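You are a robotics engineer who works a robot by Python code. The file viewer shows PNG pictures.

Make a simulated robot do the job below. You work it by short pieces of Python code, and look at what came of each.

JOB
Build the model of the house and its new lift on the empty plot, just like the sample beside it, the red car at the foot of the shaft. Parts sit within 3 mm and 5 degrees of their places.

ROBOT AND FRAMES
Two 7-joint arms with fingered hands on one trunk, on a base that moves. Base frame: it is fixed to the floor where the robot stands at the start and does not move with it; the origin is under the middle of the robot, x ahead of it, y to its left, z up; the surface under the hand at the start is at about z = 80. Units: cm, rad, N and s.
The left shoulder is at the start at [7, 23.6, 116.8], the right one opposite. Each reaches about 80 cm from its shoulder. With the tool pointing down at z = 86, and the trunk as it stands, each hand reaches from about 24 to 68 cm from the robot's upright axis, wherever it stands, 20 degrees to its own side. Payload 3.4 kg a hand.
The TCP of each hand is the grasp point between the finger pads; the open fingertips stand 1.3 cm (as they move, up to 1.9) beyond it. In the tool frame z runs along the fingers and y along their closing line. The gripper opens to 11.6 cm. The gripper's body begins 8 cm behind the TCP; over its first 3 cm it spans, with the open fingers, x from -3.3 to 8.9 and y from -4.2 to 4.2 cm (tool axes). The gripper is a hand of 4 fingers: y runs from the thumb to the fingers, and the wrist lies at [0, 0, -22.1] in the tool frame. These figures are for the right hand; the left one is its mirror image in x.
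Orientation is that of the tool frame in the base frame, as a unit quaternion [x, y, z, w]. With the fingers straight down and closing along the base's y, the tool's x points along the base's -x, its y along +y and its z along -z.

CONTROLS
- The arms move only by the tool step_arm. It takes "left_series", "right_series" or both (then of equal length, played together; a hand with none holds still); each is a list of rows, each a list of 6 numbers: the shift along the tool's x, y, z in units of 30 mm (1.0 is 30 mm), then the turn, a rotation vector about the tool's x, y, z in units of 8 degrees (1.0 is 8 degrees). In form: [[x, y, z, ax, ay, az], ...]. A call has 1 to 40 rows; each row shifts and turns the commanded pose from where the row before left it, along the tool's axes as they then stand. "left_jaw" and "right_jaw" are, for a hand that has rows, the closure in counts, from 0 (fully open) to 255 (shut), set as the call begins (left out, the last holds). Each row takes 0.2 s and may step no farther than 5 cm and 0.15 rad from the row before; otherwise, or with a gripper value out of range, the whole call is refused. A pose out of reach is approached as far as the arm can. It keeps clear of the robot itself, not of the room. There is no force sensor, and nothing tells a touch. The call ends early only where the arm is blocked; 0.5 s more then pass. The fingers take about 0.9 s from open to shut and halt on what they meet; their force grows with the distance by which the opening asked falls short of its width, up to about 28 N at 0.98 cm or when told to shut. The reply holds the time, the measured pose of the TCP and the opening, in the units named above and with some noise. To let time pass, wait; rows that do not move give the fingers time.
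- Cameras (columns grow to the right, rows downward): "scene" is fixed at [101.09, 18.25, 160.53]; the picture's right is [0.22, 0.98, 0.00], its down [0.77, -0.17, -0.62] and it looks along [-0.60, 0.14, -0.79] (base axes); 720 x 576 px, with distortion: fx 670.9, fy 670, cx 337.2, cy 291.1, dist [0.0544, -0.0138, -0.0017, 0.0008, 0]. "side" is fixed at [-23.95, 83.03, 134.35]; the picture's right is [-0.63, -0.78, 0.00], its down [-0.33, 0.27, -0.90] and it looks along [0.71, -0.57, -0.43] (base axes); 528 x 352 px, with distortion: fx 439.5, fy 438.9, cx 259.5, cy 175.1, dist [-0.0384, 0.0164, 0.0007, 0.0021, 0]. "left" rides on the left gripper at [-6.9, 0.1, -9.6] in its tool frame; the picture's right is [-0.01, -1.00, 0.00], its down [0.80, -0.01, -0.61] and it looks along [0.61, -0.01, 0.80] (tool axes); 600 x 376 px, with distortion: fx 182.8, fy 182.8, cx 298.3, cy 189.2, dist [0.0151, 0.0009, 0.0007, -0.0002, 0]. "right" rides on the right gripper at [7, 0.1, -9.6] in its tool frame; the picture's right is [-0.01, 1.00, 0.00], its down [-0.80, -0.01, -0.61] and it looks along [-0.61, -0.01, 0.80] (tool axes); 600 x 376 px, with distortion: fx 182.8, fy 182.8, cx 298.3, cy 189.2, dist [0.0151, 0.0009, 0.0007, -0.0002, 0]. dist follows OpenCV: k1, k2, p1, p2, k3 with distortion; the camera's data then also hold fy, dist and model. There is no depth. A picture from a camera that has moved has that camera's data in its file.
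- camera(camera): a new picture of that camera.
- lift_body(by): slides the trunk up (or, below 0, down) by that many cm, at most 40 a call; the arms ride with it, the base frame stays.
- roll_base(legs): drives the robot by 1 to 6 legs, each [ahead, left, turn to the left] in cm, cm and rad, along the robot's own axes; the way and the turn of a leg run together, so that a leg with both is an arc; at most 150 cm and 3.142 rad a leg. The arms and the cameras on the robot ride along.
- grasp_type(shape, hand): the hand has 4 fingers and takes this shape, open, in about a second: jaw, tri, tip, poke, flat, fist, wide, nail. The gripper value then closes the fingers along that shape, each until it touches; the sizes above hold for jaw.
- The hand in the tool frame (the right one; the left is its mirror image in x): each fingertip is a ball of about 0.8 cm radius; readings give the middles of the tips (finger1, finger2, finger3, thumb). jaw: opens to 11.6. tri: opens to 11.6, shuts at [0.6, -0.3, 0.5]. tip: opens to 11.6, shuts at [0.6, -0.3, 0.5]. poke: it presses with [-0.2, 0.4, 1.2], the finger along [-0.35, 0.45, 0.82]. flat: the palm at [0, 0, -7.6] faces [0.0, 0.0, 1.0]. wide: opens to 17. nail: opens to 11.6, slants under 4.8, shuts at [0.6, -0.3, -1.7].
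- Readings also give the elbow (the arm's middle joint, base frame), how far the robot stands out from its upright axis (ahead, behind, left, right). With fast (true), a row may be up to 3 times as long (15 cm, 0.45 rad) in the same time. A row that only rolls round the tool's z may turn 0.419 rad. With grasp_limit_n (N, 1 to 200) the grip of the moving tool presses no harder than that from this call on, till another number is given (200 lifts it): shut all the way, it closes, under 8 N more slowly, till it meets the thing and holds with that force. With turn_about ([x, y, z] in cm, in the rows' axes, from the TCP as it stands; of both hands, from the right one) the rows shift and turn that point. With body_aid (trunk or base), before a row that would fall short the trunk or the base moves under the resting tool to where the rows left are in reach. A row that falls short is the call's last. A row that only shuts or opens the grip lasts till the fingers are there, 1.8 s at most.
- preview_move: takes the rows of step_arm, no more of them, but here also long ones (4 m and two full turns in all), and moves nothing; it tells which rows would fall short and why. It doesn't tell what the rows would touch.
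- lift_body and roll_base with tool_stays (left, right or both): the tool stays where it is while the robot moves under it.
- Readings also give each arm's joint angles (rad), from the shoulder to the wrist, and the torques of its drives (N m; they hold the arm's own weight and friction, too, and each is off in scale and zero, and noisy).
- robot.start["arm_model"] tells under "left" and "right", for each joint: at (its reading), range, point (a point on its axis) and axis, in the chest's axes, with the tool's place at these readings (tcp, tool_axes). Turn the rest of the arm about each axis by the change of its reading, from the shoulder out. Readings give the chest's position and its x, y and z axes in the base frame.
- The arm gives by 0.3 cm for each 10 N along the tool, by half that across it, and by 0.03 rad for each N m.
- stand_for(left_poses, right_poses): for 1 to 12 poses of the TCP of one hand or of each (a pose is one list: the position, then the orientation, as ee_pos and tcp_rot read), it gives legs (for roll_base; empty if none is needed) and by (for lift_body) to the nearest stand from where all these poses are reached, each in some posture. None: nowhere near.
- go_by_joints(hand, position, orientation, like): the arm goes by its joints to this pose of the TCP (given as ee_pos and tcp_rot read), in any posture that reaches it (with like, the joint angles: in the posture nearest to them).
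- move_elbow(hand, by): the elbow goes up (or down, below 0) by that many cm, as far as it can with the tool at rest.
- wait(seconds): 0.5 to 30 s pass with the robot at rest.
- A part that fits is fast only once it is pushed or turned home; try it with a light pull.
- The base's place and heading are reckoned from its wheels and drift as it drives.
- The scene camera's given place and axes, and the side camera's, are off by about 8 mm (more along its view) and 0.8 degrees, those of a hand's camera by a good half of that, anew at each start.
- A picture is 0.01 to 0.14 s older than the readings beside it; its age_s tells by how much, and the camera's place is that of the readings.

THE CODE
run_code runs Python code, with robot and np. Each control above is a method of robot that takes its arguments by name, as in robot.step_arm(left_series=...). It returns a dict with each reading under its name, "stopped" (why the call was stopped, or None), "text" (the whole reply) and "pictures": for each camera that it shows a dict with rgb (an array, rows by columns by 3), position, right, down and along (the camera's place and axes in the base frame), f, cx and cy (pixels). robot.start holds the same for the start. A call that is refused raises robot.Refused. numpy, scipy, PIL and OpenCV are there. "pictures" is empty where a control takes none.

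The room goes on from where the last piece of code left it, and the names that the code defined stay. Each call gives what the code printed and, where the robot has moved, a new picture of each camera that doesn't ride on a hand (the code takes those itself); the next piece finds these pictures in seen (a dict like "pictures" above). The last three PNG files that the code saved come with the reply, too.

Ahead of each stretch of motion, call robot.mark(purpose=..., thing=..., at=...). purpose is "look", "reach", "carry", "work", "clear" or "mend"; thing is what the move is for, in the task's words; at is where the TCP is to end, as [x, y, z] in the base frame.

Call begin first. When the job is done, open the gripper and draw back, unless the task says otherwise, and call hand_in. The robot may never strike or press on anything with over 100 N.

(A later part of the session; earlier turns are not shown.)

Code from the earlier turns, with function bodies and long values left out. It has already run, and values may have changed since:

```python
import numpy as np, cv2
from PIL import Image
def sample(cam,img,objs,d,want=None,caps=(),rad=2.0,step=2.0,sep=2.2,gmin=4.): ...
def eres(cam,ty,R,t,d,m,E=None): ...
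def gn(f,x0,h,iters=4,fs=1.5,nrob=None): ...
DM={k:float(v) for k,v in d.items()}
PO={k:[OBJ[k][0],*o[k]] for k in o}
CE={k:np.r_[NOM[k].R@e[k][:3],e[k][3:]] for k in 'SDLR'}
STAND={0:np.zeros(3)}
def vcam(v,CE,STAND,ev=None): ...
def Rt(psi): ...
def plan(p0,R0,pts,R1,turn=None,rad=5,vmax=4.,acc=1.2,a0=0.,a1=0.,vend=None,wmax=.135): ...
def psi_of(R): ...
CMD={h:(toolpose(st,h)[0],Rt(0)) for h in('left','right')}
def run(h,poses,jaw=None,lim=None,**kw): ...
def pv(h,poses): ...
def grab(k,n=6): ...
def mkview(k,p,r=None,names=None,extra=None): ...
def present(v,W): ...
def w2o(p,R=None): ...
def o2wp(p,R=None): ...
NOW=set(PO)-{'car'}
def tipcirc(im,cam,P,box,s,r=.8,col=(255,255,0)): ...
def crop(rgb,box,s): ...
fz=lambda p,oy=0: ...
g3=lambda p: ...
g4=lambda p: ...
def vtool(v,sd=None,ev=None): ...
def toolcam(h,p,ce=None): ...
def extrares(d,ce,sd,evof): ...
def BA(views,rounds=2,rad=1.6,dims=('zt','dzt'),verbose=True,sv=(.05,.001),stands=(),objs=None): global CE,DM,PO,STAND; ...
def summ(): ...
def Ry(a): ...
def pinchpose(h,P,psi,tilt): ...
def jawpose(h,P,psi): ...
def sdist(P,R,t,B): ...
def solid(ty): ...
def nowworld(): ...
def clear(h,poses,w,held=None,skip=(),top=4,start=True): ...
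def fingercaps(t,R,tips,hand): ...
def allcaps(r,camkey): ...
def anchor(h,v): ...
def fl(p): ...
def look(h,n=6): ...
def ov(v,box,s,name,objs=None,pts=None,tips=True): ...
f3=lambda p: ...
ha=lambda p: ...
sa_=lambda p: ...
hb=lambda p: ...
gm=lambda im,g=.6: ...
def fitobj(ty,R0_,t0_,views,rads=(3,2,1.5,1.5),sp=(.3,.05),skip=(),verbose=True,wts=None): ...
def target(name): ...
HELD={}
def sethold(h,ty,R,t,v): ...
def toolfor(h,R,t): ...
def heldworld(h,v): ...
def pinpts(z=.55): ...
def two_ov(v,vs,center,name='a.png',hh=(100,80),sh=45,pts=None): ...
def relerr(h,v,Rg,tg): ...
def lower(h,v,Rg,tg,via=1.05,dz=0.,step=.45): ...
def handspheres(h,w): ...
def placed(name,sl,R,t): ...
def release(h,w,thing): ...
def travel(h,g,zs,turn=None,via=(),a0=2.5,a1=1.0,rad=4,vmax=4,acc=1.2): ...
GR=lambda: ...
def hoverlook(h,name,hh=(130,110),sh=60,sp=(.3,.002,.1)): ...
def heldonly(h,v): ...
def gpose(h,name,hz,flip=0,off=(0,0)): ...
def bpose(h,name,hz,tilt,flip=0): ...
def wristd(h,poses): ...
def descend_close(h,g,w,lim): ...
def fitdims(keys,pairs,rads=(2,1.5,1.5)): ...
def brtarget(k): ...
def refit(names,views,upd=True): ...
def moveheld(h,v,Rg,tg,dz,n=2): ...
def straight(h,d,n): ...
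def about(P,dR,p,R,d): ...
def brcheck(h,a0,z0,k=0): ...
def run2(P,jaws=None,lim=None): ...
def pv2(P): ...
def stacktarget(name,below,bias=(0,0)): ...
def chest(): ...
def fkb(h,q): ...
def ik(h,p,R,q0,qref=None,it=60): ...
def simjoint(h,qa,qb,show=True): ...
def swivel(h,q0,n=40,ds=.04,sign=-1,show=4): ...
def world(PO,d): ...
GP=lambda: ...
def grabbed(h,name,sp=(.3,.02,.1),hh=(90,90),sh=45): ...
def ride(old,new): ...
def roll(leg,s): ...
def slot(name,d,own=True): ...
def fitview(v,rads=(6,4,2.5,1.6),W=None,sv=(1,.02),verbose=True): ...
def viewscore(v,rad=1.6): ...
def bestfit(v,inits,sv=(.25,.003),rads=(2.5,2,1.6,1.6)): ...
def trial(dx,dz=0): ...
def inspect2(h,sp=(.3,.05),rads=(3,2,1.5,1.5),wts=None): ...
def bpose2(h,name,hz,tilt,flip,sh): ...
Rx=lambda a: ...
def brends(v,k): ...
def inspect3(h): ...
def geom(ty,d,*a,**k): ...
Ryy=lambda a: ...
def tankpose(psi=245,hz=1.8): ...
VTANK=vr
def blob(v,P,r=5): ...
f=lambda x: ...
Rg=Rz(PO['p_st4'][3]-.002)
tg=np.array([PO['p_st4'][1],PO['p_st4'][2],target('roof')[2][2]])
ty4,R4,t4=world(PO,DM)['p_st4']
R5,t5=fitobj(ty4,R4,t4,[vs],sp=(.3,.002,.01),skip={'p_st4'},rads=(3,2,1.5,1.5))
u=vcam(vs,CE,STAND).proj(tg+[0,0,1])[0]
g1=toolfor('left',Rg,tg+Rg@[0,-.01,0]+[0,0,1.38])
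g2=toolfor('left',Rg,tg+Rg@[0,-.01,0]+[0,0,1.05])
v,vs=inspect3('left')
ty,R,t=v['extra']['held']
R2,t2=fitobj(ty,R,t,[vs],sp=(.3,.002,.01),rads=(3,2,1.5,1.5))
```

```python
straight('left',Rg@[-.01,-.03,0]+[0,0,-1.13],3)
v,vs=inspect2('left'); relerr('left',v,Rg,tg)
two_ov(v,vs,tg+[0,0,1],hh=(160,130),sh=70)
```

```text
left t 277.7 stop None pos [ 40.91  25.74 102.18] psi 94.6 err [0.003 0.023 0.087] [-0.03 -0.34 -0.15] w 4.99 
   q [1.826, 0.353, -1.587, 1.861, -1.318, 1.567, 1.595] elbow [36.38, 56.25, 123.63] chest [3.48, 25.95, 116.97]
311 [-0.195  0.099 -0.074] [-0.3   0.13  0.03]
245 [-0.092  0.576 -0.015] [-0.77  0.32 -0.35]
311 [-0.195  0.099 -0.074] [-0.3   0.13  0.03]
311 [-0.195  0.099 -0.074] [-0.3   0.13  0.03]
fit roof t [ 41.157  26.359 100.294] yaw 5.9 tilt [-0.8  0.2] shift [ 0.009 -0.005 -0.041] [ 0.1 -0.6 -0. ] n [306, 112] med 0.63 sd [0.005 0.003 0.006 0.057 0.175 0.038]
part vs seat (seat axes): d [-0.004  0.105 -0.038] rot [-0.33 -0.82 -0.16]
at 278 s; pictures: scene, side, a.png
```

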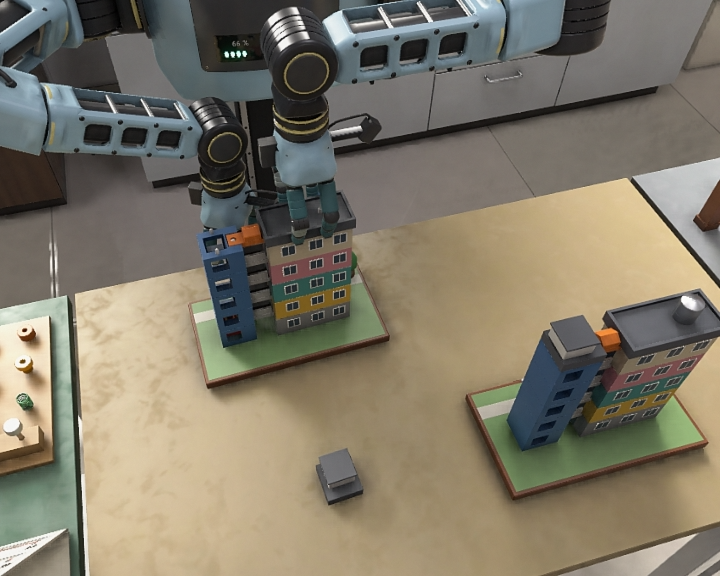

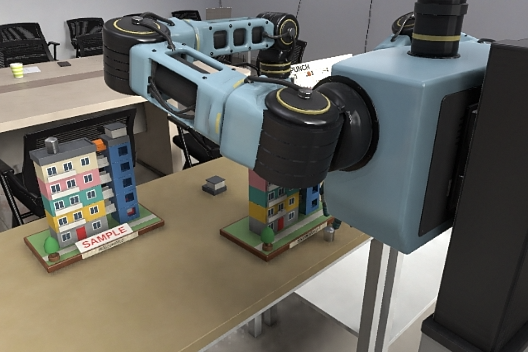

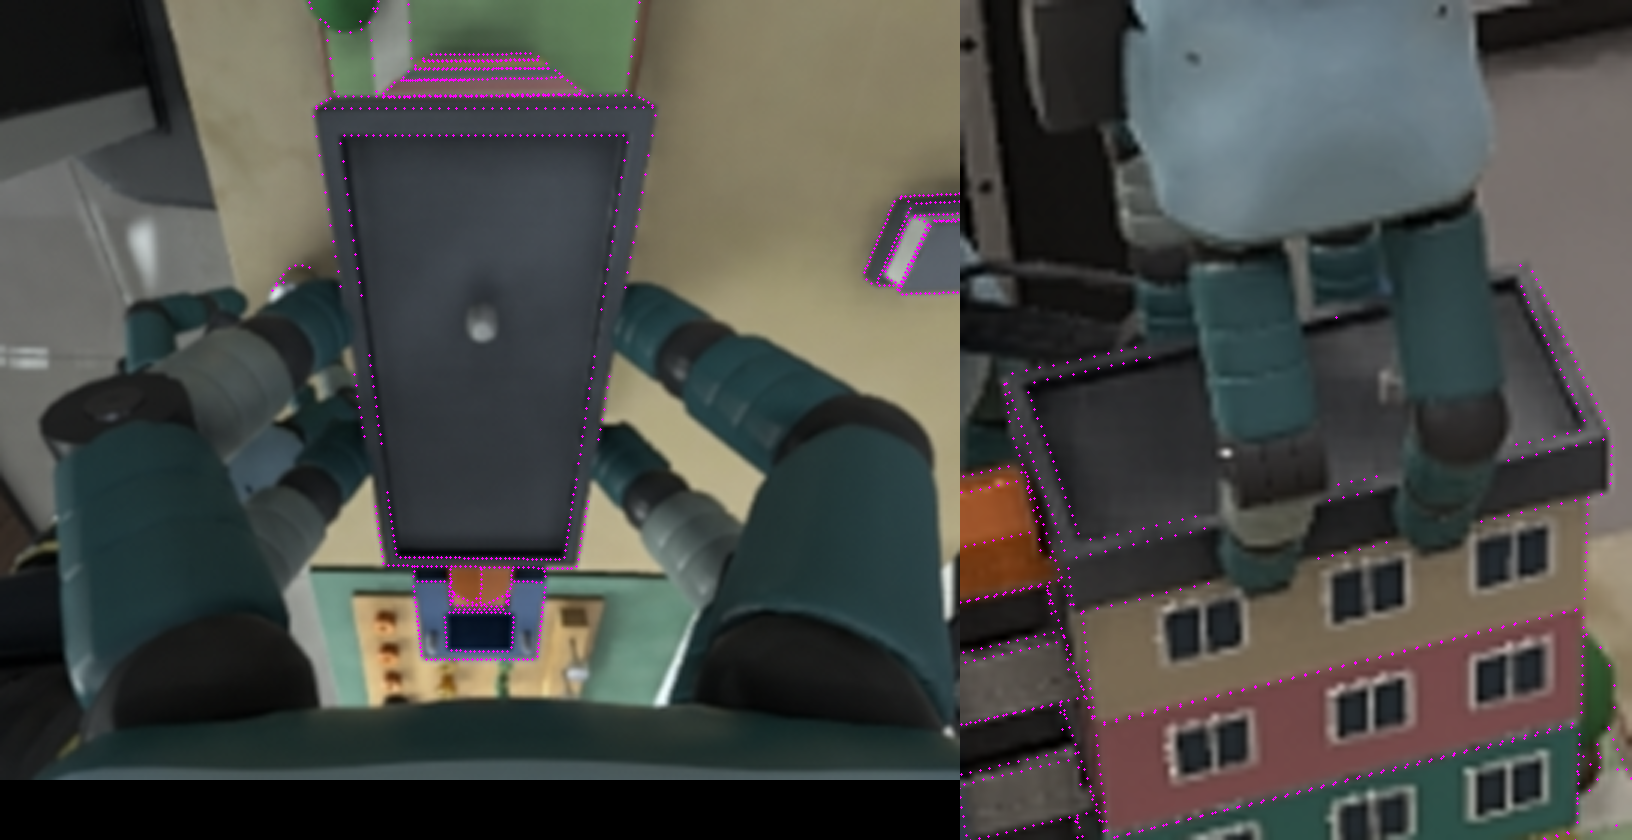

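```python
ty,R,t=v['extra']['held']; VROOF=(v,vs)
placed('p_roof','roof',R,(t+tg)/2)
release('left',7.4,'roof')
print(PO['p_roof'],PO['tank'])
v=look('right',8); v['skip']=set(); fitview(v,rads=(3,2,1.6,1.6),sv=(.15,.003))
u=vcam(v,CE,STAND).proj(np.array([PO['tank'][1],PO['tank'][2],DM['zt']+1.5]))[0]
ov(v,(0,0,600,376),2,'a.png'); ov(v,(u[0]-50,u[1]-45,u[0]+50,u[1]+45),10,'b.png')
print('actual - commanded',w2o(*vtool(v))[0]-CMD['right'][0], CMD['right'][0], tankpose()[0])
```

```text
left t 278.8 stop None pos [ 40.88  25.83 102.08] psi 94.6 err [-0.027  0.113 -0.013] [-0.03 -0.34 -0.15] w 7.38 
   q [1.824, 0.353, -1.588, 1.862, -1.319, 1.566, 1.597] elbow [36.38, 56.25, 123.63] chest [3.48, 25.95, 116.97]
['roof', np.float64(41.1643149360624), np.float64(26.307099810156387), np.float64(0.10262434691713662), 'roof'] ['tank', np.float64(30.92421654018431), np.float64(18.851863102854452), np.float64(0.12787285338625543)]
view R e [-0.259  0.174 -0.129] [-0.32 -0.44 -0.07] med px 0.3 n 530
actual - commanded [ 0.042 -0.053 -0.016] [29.709 16.539 85.403] [29.742 16.747 82.075]
at 279 s; pictures: scene, side, a.png, b.png
```

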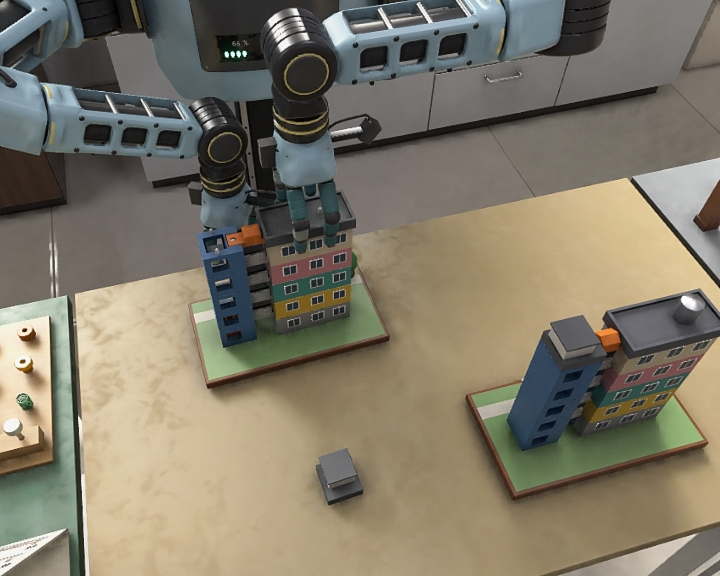

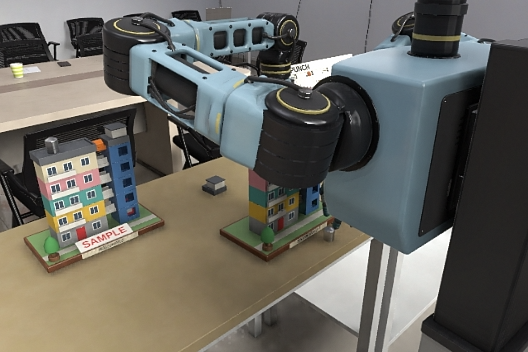

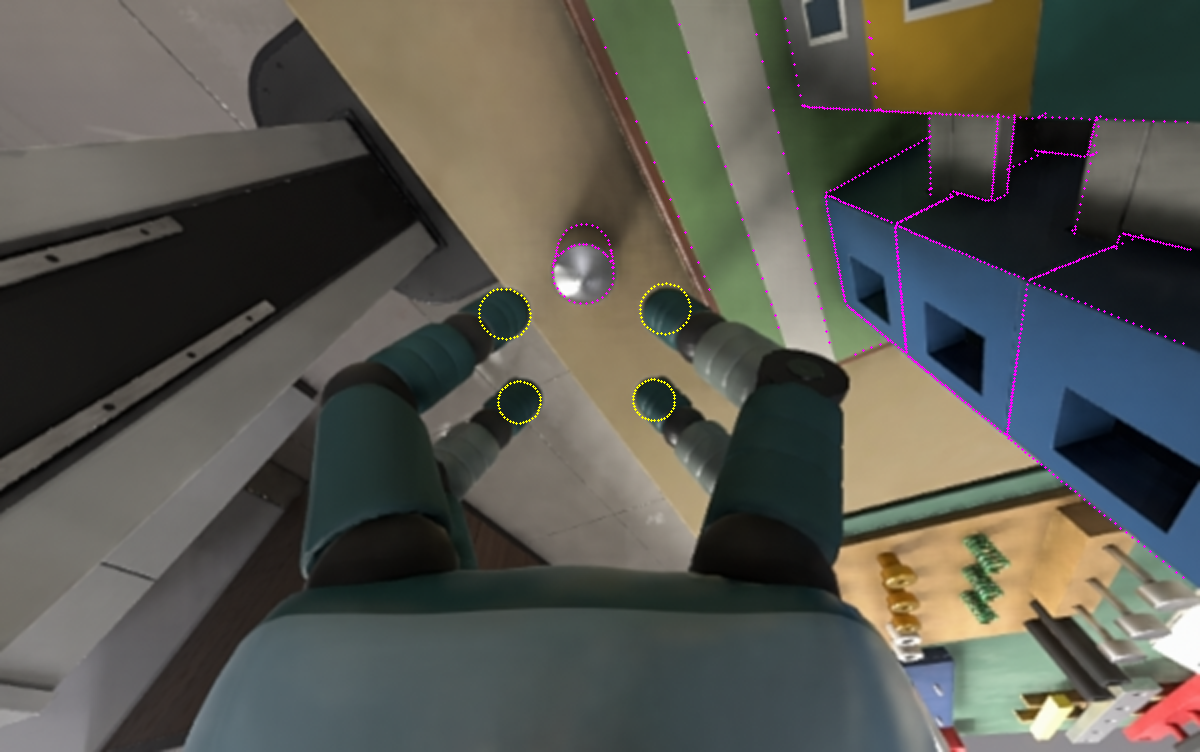

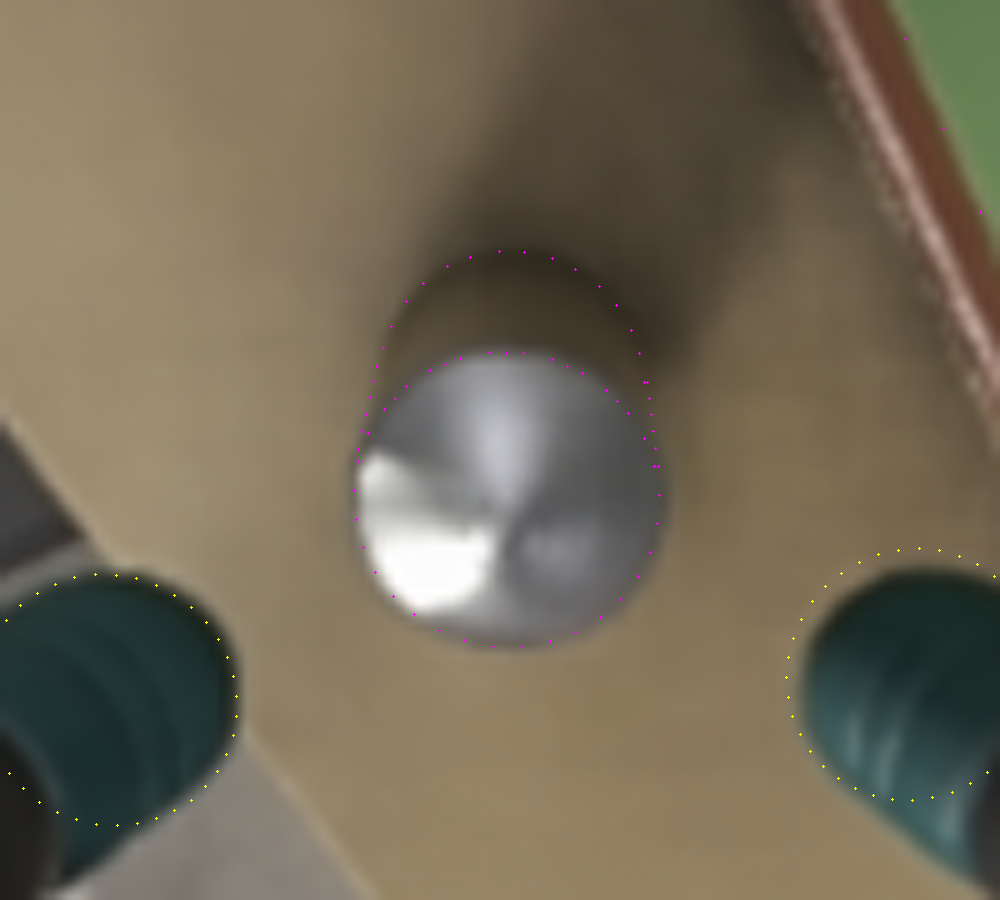

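```python
vs=mkview('S',grab('S',4),names=set(NOW))
ty,R,t=world(PO,DM)['tank']; R,t=fitobj(ty,R,t,[v,VTANK] if isinstance(VTANK,dict) else [v],skip={'tank'},sp=(.3,.002,.002))
print(PO['tank'],DM['Tr'],DM['TH'])
W=world(PO,DM); print({k:W[k][2].round(1) for k in ['s_cap','s_roof','s_tank','cap']})
anchor('right',v); gT=tankpose()
PR=plan(*CMD['right'],[gT[0]],gT[1],acc=.9); clear('right',PR,3.6,skip={'tank'}); wristd('right',PR); pv('right',PR)
pL=CMD['left'][0]; gW=(np.array([56.5,36.,104.]),Rt(30))
PL=plan(*CMD['left'],[pL+[0,0,4.2],[47,29,106.3],gW[0]],gW[1],a0=3,rad=2.5); clear('left',PL,7.4); wristd('left',PL); pv('left',PL)
print([fl(p) for p,_ in PL])
```

```text
fit tank t [31.002 18.898 79.839] yaw 7.3 tilt [-0.  -0.2] shift [0.078 0.046 0.207] [ 0.2 -0.  -0. ] n [52, 57] med 0.64 sd [0.01  0.014 0.041 0.105 0.108 0.114]
['tank', np.float64(30.92421654018431), np.float64(18.851863102854452), np.float64(0.12787285338625543)] 1.1639360133173877 2.5645236800476403
{'s_cap': array([ 66.1,  51.1, 100.4]), 's_roof': array([ 65.3,  62.1, 100.4]), 's_tank': array([ 65.1,  64.1, 101.4]), 'cap': array([67.1, 25.2, 79.6])}
clear [('plot', (0.55, 3)), ('table', (0.7, 3)), ('p_st3', (3.06, 3)), ('p_roof', (3.14, 3))] of 4
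wrist distance 26.0 .. 27.4
preview 4 rows: every row is in reach
clear [('p_roof', (0.84, 0)), ('p_st4', (1.67, 0)), ('p_br4', (3.48, 0)), ('p_st3', (4.83, 0))] of 14
wrist distance 39.8 .. 49.1
preview 14 rows: every row is in reach
[[40.91, 25.72, 102.87], [41.01, 25.77, 104.75], [42.38, 26.51, 106.21], [43.9, 27.33, 106.3], [45.43, 28.17, 106.29], [46.93, 29.06, 106.18], [48.37, 30.02, 105.96], [49.75, 31.03, 105.63], [51.13, 32.04, 105.3], [52.5, 33.06, 104.97], [53.87, 34.06, 104.64], [54.96, 34.86, 104.37], [55.92, 35.58, 104.14], [56.5, 36.0, 104.0]]
at 279 s; pictures: scene, side
```

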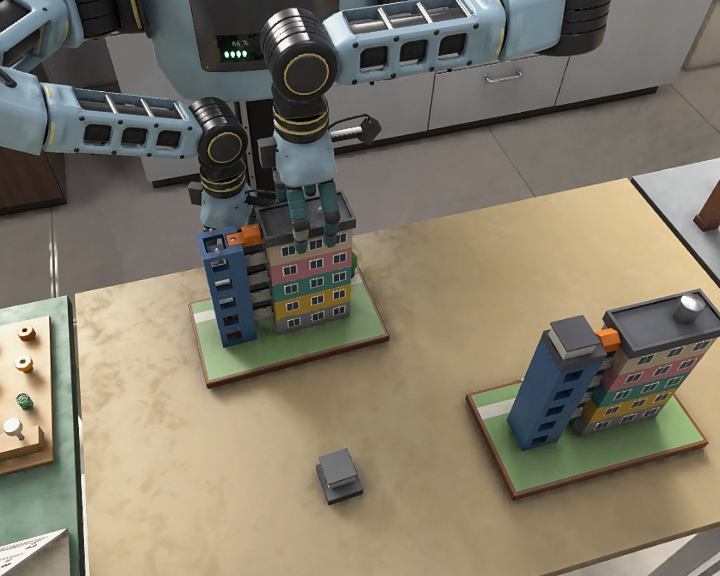

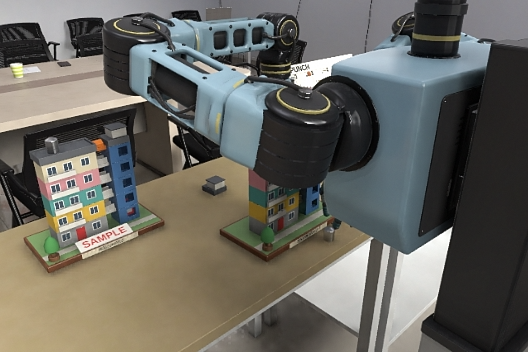

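```python
robot.mark(purpose='reach',thing='water tank',at=fl(gT[0]))
run2({'left':PL,'right':PR})
v=look('right',6); v['skip']=set(); fitview(v,rads=(3,2,1.6,1.6),sv=(.15,.003))
tt,RR=vtool(v); pp=tt+RR@np.array([1.85,.03,.48+DM['dzt']]); print('pinch point',pp,'tank',PO['tank'][1:3],'in tool axes',RR.T@(np.array([PO['tank'][1],PO['tank'][2],DM['zt']+1.8])-pp))
u=vcam(v,CE,STAND).proj(np.array([PO['tank'][1],PO['tank'][2],DM['zt']+1.5]))[0]
ov(v,(u[0]-70,u[1]-55,u[0]+70,u[1]+75),8,'b.png')
```

```text
left t 282.1 stop None pos [ 56.55  36.   104.03] psi 29.8 err [0.05 0.   0.03] [-0.22 -0.06 -0.2 ] w 7.35 
   q [1.742, 0.445, -1.529, 1.354, -1.443, 1.712, -0.117] elbow [36.12, 58.4, 121.77] chest [3.53, 25.98, 116.97]
right t 282.1 stop None pos [29.77 16.69 82.33] psi -115.2 err [ 0.028 -0.057  0.255] [0.49 0.72 0.27] w 3.66 
   q [1.716, 0.539, -2.185, 2.361, -1.876, 1.096, -0.855] elbow [34.66, -9.73, 119.03] chest [3.53, 25.98, 116.97]
view R e [-0.22  -0.049 -0.11 ] [-0.06 -0.27  0.04] med px 0.17 n 389
pinch point [30.855 18.934 81.556] tank [np.float64(30.92421654018431), np.float64(18.851863102854452)] in tool axes [-0.046  0.099  0.123]
at 282 s; pictures: scene, side, b.png
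```

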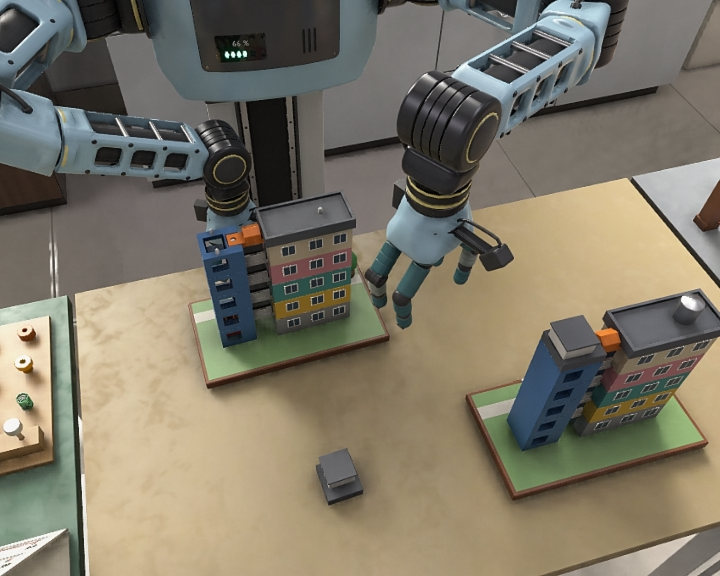

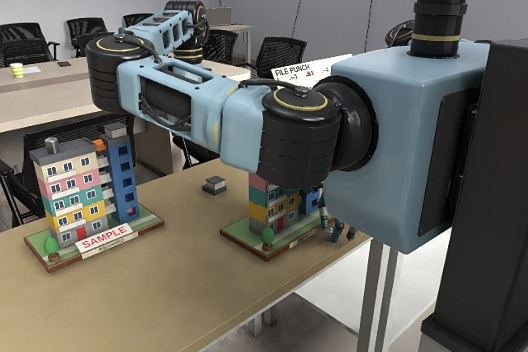

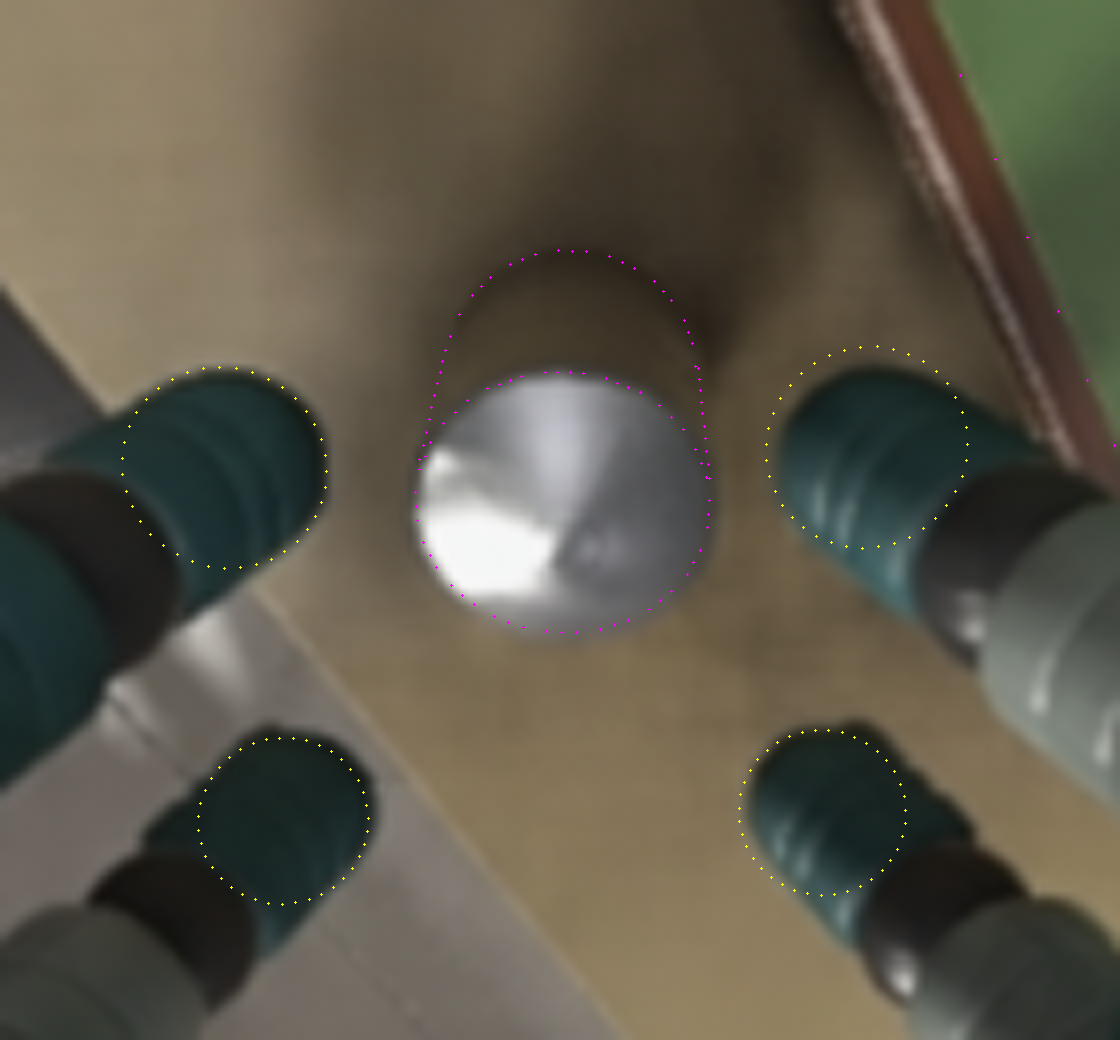

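```python
r=run('right',[CMD['right']],jaw=255,lim=8); print(r['right_fingertips'])
NOW.discard('tank'); v=look('right',8); ty,R,t=world(PO,DM)['tank']; v['extra']={'held':(ty,R,t)}; fitview(v,rads=(3,2,1.6,1.6),sv=(.1,.0012))
# position on the table: keep z and uprightness, fit x,y
def fit_xy(ty,R,t,views,zs=.01):
    W=world(PO,DM); x=np.zeros(3); cams=[vcam(q,CE,STAND) for q in views]
    for rad in (3,2,1.5,1.5):
        M=[]
        for q,c in zip(views,cams):
            ob=dict(present(q,W)); ob['X']=(ty,R,t+x); M.append(sample(c,q['img'],ob,DM,want={'X'},caps=q['caps'],rad=rad,step=1.)[0].get('X'))
        f=lambda x:np.concatenate([eres(c,ty,R,t+x,DM,m)/.4*np.minimum(1,m[4]/15) for c,m in zip(cams,M) if m is not None]+[x/np.array([.3,.3,zs])])
        x,C=gn(f,x,np.full(3,1e-4),iters=6,fs=max(1.5,rad*.8),nrob=len(f(x))-3)
    print('xy fit shift',x,'n',[0 if m is None else len(m[0]) for m in M],'med',np.median(np.abs(f(x)[:-3])).round(2)); return t+x
t=fit_xy(ty,R,t,[v],zs=.003); v['extra']={'held':(ty,R,t)}; sethold('right',ty,R,t,v); anchor('right',v); print(HELD['right'][2]); VTG=v
u=vcam(v,CE,STAND).proj(t+[0,0,1.5])[0]
ov(v,(u[0]-60,u[1]-50,u[0]+60,u[1]+70),9,'b.png')
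```

```text
right t 283.5 stop None pos [29.76 16.69 82.33] psi -115.2 err [ 0.018 -0.057  0.255] [0.49 0.72 0.27] w 1.63 
   q [1.716, 0.539, -2.185, 2.361, -1.876, 1.096, -0.857] elbow [34.66, -9.73, 119.03] chest [3.52, 25.98, 116.97]
[[1.83, 2.09, 0.53], [-1.89, 0.81, 0.47], [-1.92, -1.09, 0.39], [1.88, -1.96, 0.44]]
view R e [-0.176 -0.08  -0.086] [ 0.02 -0.1   0.02] med px 0.18 n 333
xy fit shift [-0.031 -0.027  0.001] n [91] med 1.11
[1.771 0.131 2.589]
at 284 s; pictures: scene, side, b.png
```

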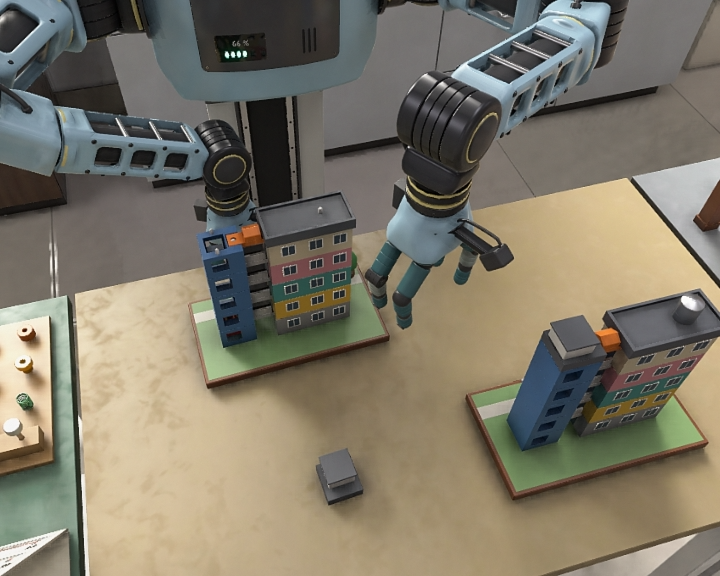

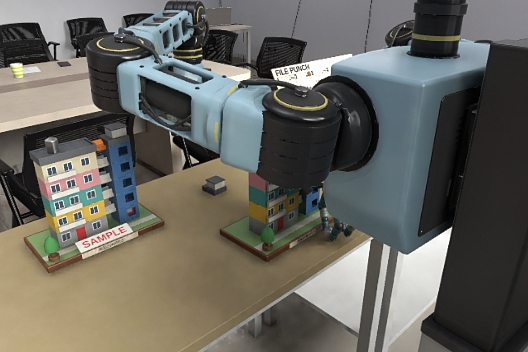

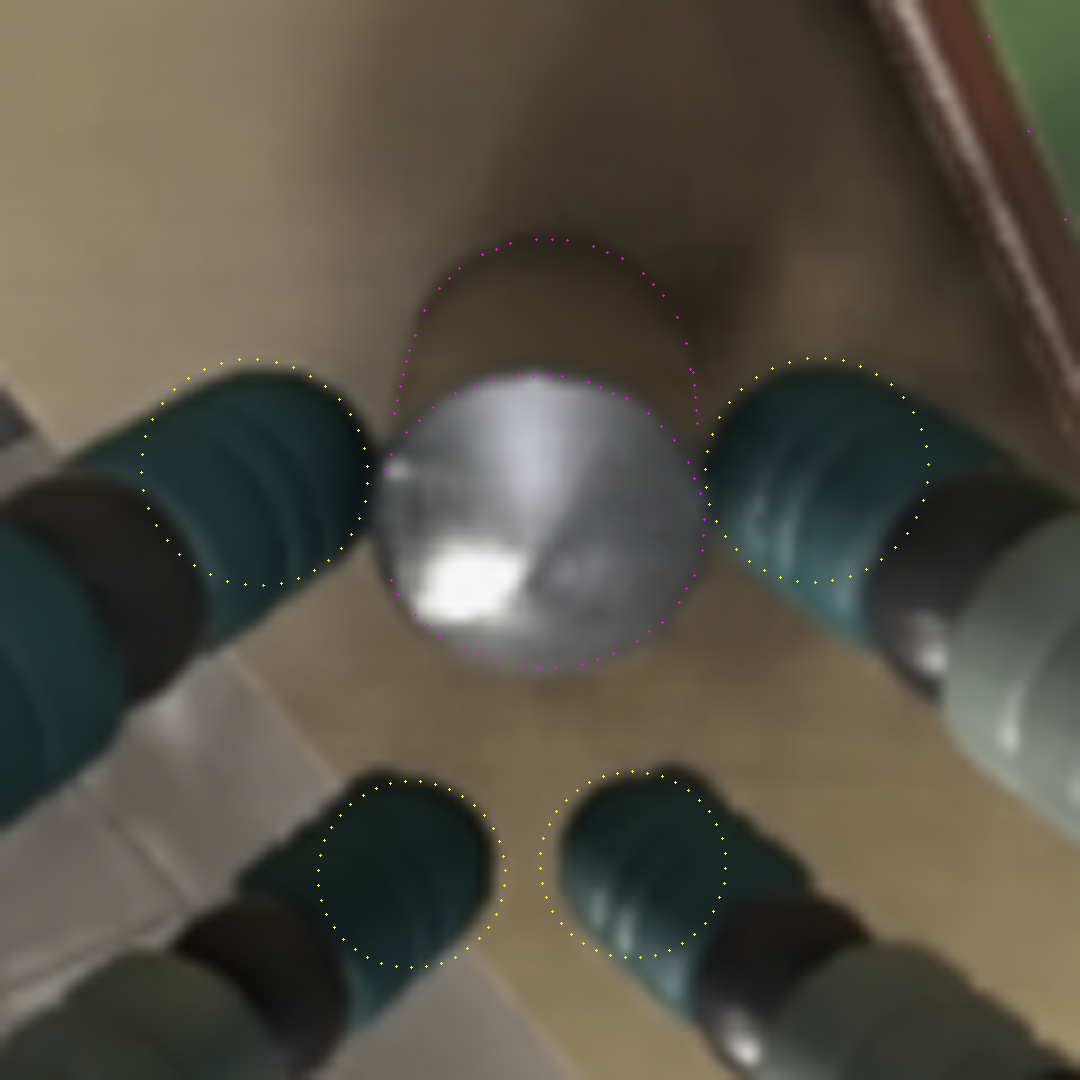

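```python
ty,R,t=v['extra']['held']
for Tr,TH in [(1.164,2.565),(1.2,2.5),(1.2,2.55),(1.2,2.6),(1.2,2.65),(1.2,2.7)]:
    DM['Tr'],DM['TH']=Tr,TH; print(Tr,TH,end=' '); t_=fit_xy(ty,R,t,[v],zs=.003)
DM['Tr'],DM['TH']=1.2,2.6
vs=mkview('S',grab('S',12),names=set(NOW))
tyr,Rr,tr=world(PO,DM)['p_roof']; R2,t2=fitobj(tyr,Rr,tr,[vs],sp=(.3,.002,.01),skip={'p_roof'}); print('roof scene', Rg.T@(t2-tg))
pin=lambda R_,t_:np.array([t_+R_@[.25*np.cos(a),2+.25*np.sin(a),z] for a in np.linspace(0,6.28,14) for z in(1.2,2.0)])
u=vcam(vs,CE,STAND).proj(tr+Rr@[0,2,1.5])[0]
a=ov(vs,(u[0]-20,u[1]-20,u[0]+20,u[1]+20),20,None,pts=pin(Rr,tr))
vL=VROOF[0]; _,Rh,th=vL['extra']['held']; u=vcam(vL,CE,STAND).proj(th+Rh@[0,2,1.6])[0]
b=ov(vL,(u[0]-20,u[1]-20,u[0]+20,u[1]+20),20,None,pts=pin(Rh,th),tips=False)
Image.fromarray(np.hstack([a,b])).save('a.png')
W=world(PO,DM); u=vcam(vs,CE,STAND).proj(W['s_tank'][2]+[0,0,1])[0]
ov(vs,(u[0]-35,u[1]-30,u[0]+30,u[1]+30),15,'b.png')
```

```text
1.164 2.565 xy fit shift [ 0.002 -0.     0.001] n [92] med 1.13
1.2 2.5 xy fit shift [-0.034 -0.054  0.   ] n [87] med 0.79
1.2 2.55 xy fit shift [-0.022 -0.033  0.   ] n [86] med 0.89
1.2 2.6 xy fit shift [-0.009 -0.015 -0.   ] n [90] med 0.79
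1.2 2.65 xy fit shift [ 0. -0. -0.] n [88] med 0.58
1.2 2.7 xy fit shift [ 0.012  0.013 -0.001] n [89] med 0.48
fit roof t [ 41.372  26.255 100.581] yaw 5.8 tilt [ 0. -0.] shift [ 0.208 -0.052  0.249] [ 0.  0. -0.] n [122] med 0.31 sd [0.084 0.017 0.089 0.108 0.11  0.148]
roof scene [ 0.199 -0.021  0.249]
at 284 s; pictures: a.png, b.png
```

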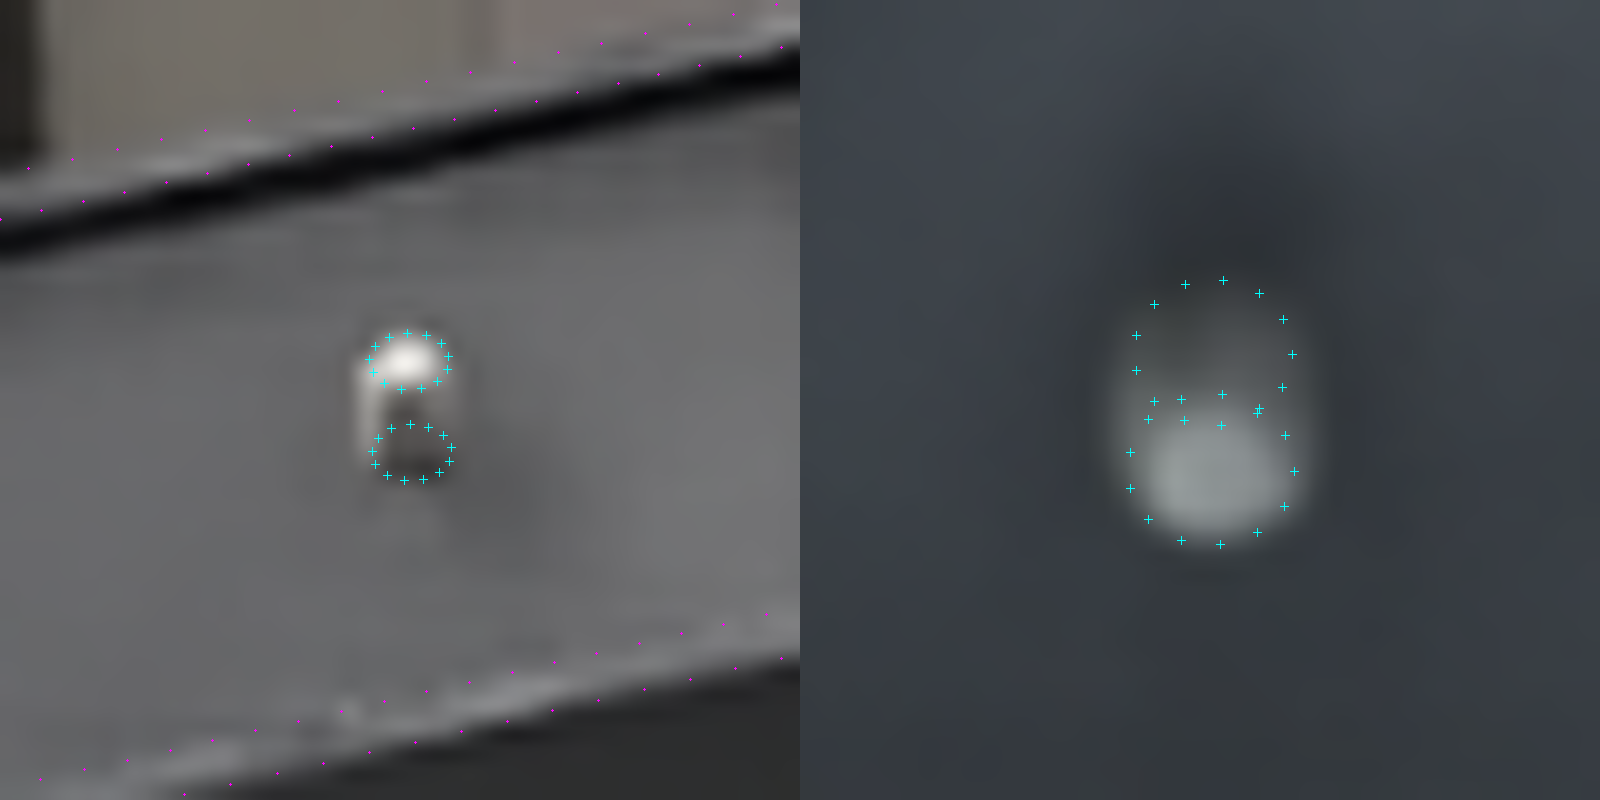

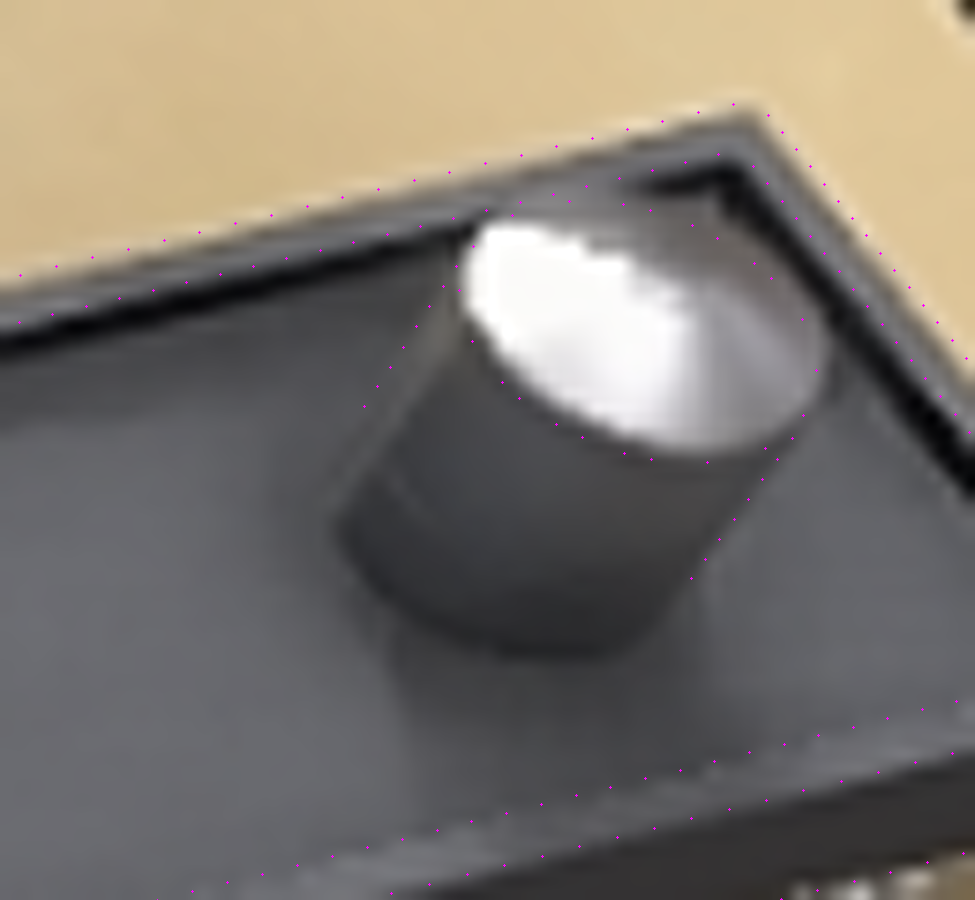

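```python
ty,R,t=v['extra']['held']
for Tr,TH in [(1.2,2.7),(1.2,2.75),(1.2,2.8),(1.2,2.85),(1.2,2.9),(1.2,3.0)]:
    DM['Tr'],DM['TH']=Tr,TH; print(Tr,TH,end=' '); t_=fit_xy(ty,R,t,[v],zs=.003)
    print('    two views',end=' '); t_=fit_xy(ty,R,t,[VTANK,v],zs=.003)
DM['TH']=2.8
t=fit_xy(ty,R,t,[v],zs=.003); v['extra']={'held':(ty,R,t)}
u=vcam(v,CE,STAND).proj(t+[0,0,1.5])[0]
im=ov(v,(u[0]-35,u[1]-35,u[0]+35,u[1]+35),14,None,tips=False)
im2=np.clip(255*(im/255.)**.55,0,255).astype(np.uint8); Image.fromarray(im2).save('b.png')
```

```text
1.2 2.7 xy fit shift [ 0.012  0.013 -0.001] n [89] med 0.48
    two views xy fit shift [ 0.04   0.016 -0.001] n [78, 93] med 0.79
1.2 2.75 xy fit shift [ 0.022  0.025 -0.001] n [91] med 0.43
    two views xy fit shift [ 0.046  0.026 -0.001] n [81, 92] med 0.78
1.2 2.8 xy fit shift [ 0.033  0.037 -0.001] n [91] med 0.58
    two views xy fit shift [ 0.056  0.037 -0.001] n [82, 90] med 0.81
1.2 2.85 xy fit shift [ 0.045  0.052 -0.001] n [93] med 0.75
    two views xy fit shift [ 0.062  0.05  -0.001] n [82, 93] med 0.84
1.2 2.9 xy fit shift [ 0.062  0.065 -0.001] n [90] med 0.76
    two views xy fit shift [ 0.075  0.061 -0.001] n [59, 86] med 0.88
1.2 3.0 xy fit shift [ 0.087  0.092 -0.001] n [71] med 0.99
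    two views xy fit shift [ 0.094  0.089 -0.001] n [35, 71] med 1.08
xy fit shift [ 0.033  0.037 -0.001] n [91] med 0.58
at 284 s; pictures: b.png
```

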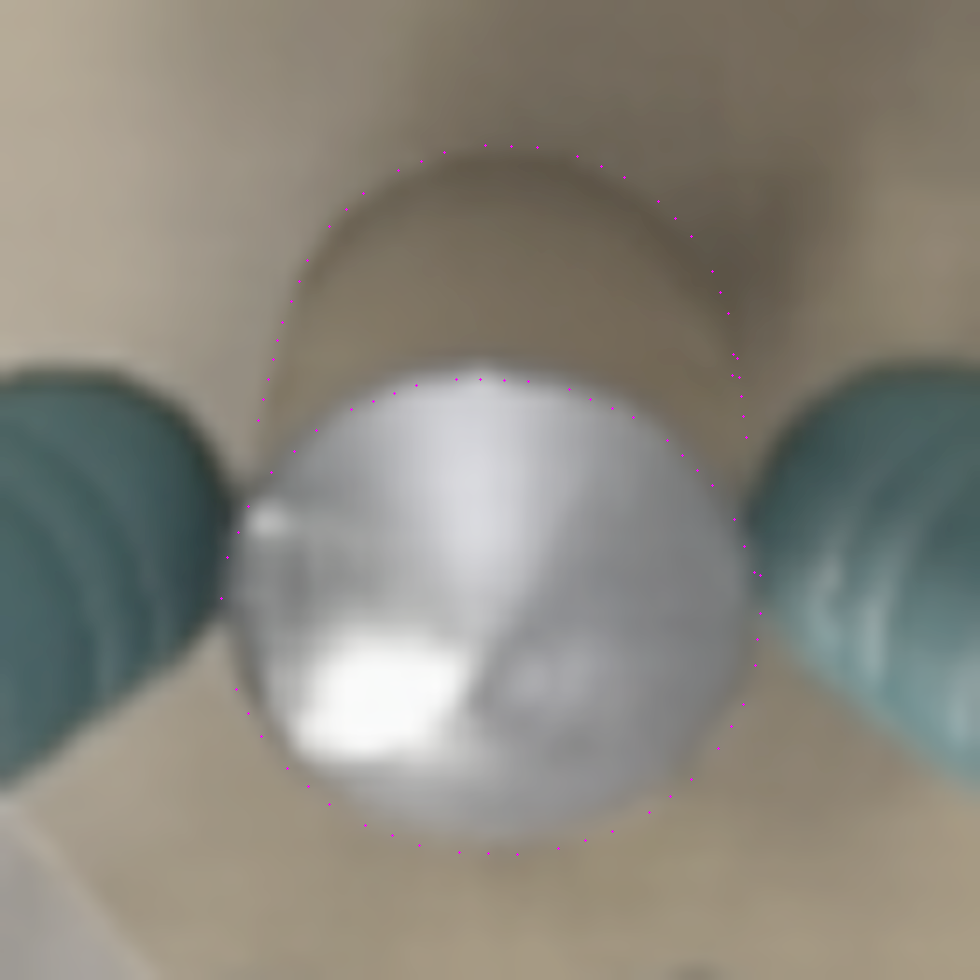

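```python
DM['TH']=2.68
t=fit_xy(ty,R,t,[v],zs=.003); v['extra']={'held':(ty,R,t)}; sethold('right',ty,R,t,v); anchor('right',v); print(HELD['right'][2])
PO['p_roof'][1:4]=[41.172,26.265,np.radians(5.85)]
tyr,Rr,tr=world(PO,DM)['p_roof']; tg=tr+Rr@[0,2.0,1.2]; Rg=R.copy()
g=toolfor('right',Rg,tg+[0,0,2.0]); p0=CMD['right'][0]; print(p0,g[0],psi_of(g[1]))
PR=plan(*CMD['right'],[p0+[0,0,3],[30.3,18.6,92],[31.2,19.6,101],[32.5,20.6,107.6],[g[0][0]-1.5,g[0][1]-1.2,107.6],g[0]],g[1],rad=3)
clear('right',PR,2.4,held=HELD['right'],top=7); wristd('right',PR); pv('right',PR)
print([fl(p) for p,_ in PR])
```

```text
xy fit shift [-0.025 -0.029 -0.   ] n [89] med 0.54
[1.782 0.135 2.59 ]
[29.688 16.804 82.215] [ 39.826  26.15  106.116] -115.24624088995833
clear [('table/part', (0.39, 0)), ('table', (1.18, 0)), ('plot', (1.23, 0)), ('p_roof/part', (1.32, 11)), ('p_roof', (1.89, 5)), ('p_st4/part', (2.38, 11)), ('plot/part', (2.44, 1))] of 12
wrist distance 25.8 .. 39.6
preview 12 rows: every row is in reach
[[29.69, 16.8, 83.0], [29.73, 16.93, 84.89], [29.93, 17.51, 87.86], [30.27, 18.4, 91.57], [30.64, 18.98, 95.39], [31.03, 19.41, 99.22], [31.6, 19.91, 103.01], [32.7, 20.75, 106.58], [35.56, 22.89, 107.6], [37.97, 24.7, 107.33], [39.34, 25.76, 106.59], [39.83, 26.15, 106.12]]
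at 284 s; pictures: scene, side
```

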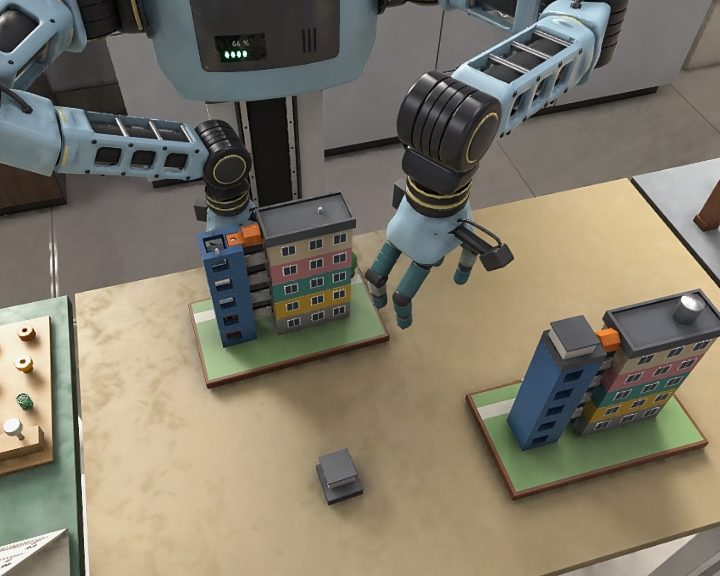

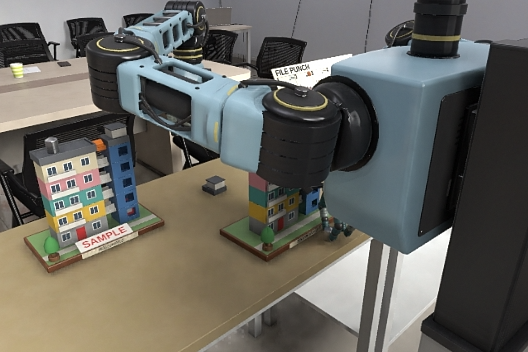

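```python
PR=plan(*CMD['right'],[p0+[0,0,3],[29.6,19.2,91],[29.7,19.9,100],[31.2,20.8,107.8],[g[0][0]-1.5,g[0][1]-1.1,107.8],g[0]],g[1],rad=3,vmax=3.5)
clear('right',PR,2.4,held=HELD['right'],top=7); wristd('right',PR)
if pv('right',PR):
    robot.mark(purpose='carry',thing='water tank',at=fl(toolfor('right',Rg,tg)[0]))
    run('right',PR)
    v,vs=inspect3('right'); relerr('right',v,Rg,tg)
    two_ov(v,vs,tg+[0,0,2],hh=(130,110),sh=50,pts=pin(Rr,tr))
```

```text
clear [('table/part', (0.4, 0)), ('table', (1.19, 0)), ('plot', (1.23, 0)), ('p_roof/part', (1.32, 12)), ('p_roof', (2.37, 12)), ('p_st4/part', (2.38, 12)), ('plot/part', (2.46, 0))] of 13
wrist distance 25.8 .. 39.6
preview 13 rows: every row is in reach
right t 287.0 stop None pos [ 40.08  26.1  106.16] psi -115.2 err [ 0.254 -0.05   0.044] [-0.3  -0.05  0.09] w 1.11 
   q [2.026, 0.325, -1.653, 1.829, -1.129, 1.522, -1.234] elbow [34.27, -3.92, 128.57] chest [3.62, 26.0, 116.94]
224 [ 0.087 -0.002  0.1  ] [ 0.11  0.24 -0.14]
224 [ 0.085 -0.001  0.1  ] [ 0.11  0.24 -0.14]
224 [ 0.087 -0.002  0.1  ] [ 0.11  0.24 -0.14]
224 [ 0.085 -0.001  0.1  ] [ 0.11  0.24 -0.14]
actual - commanded [0.185 0.055 0.14 ]
part vs seat (seat axes): d [0.181 0.027 2.134] rot [-0.06  0.28 -0.14]
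at 287 s; pictures: scene, side, a.png
```

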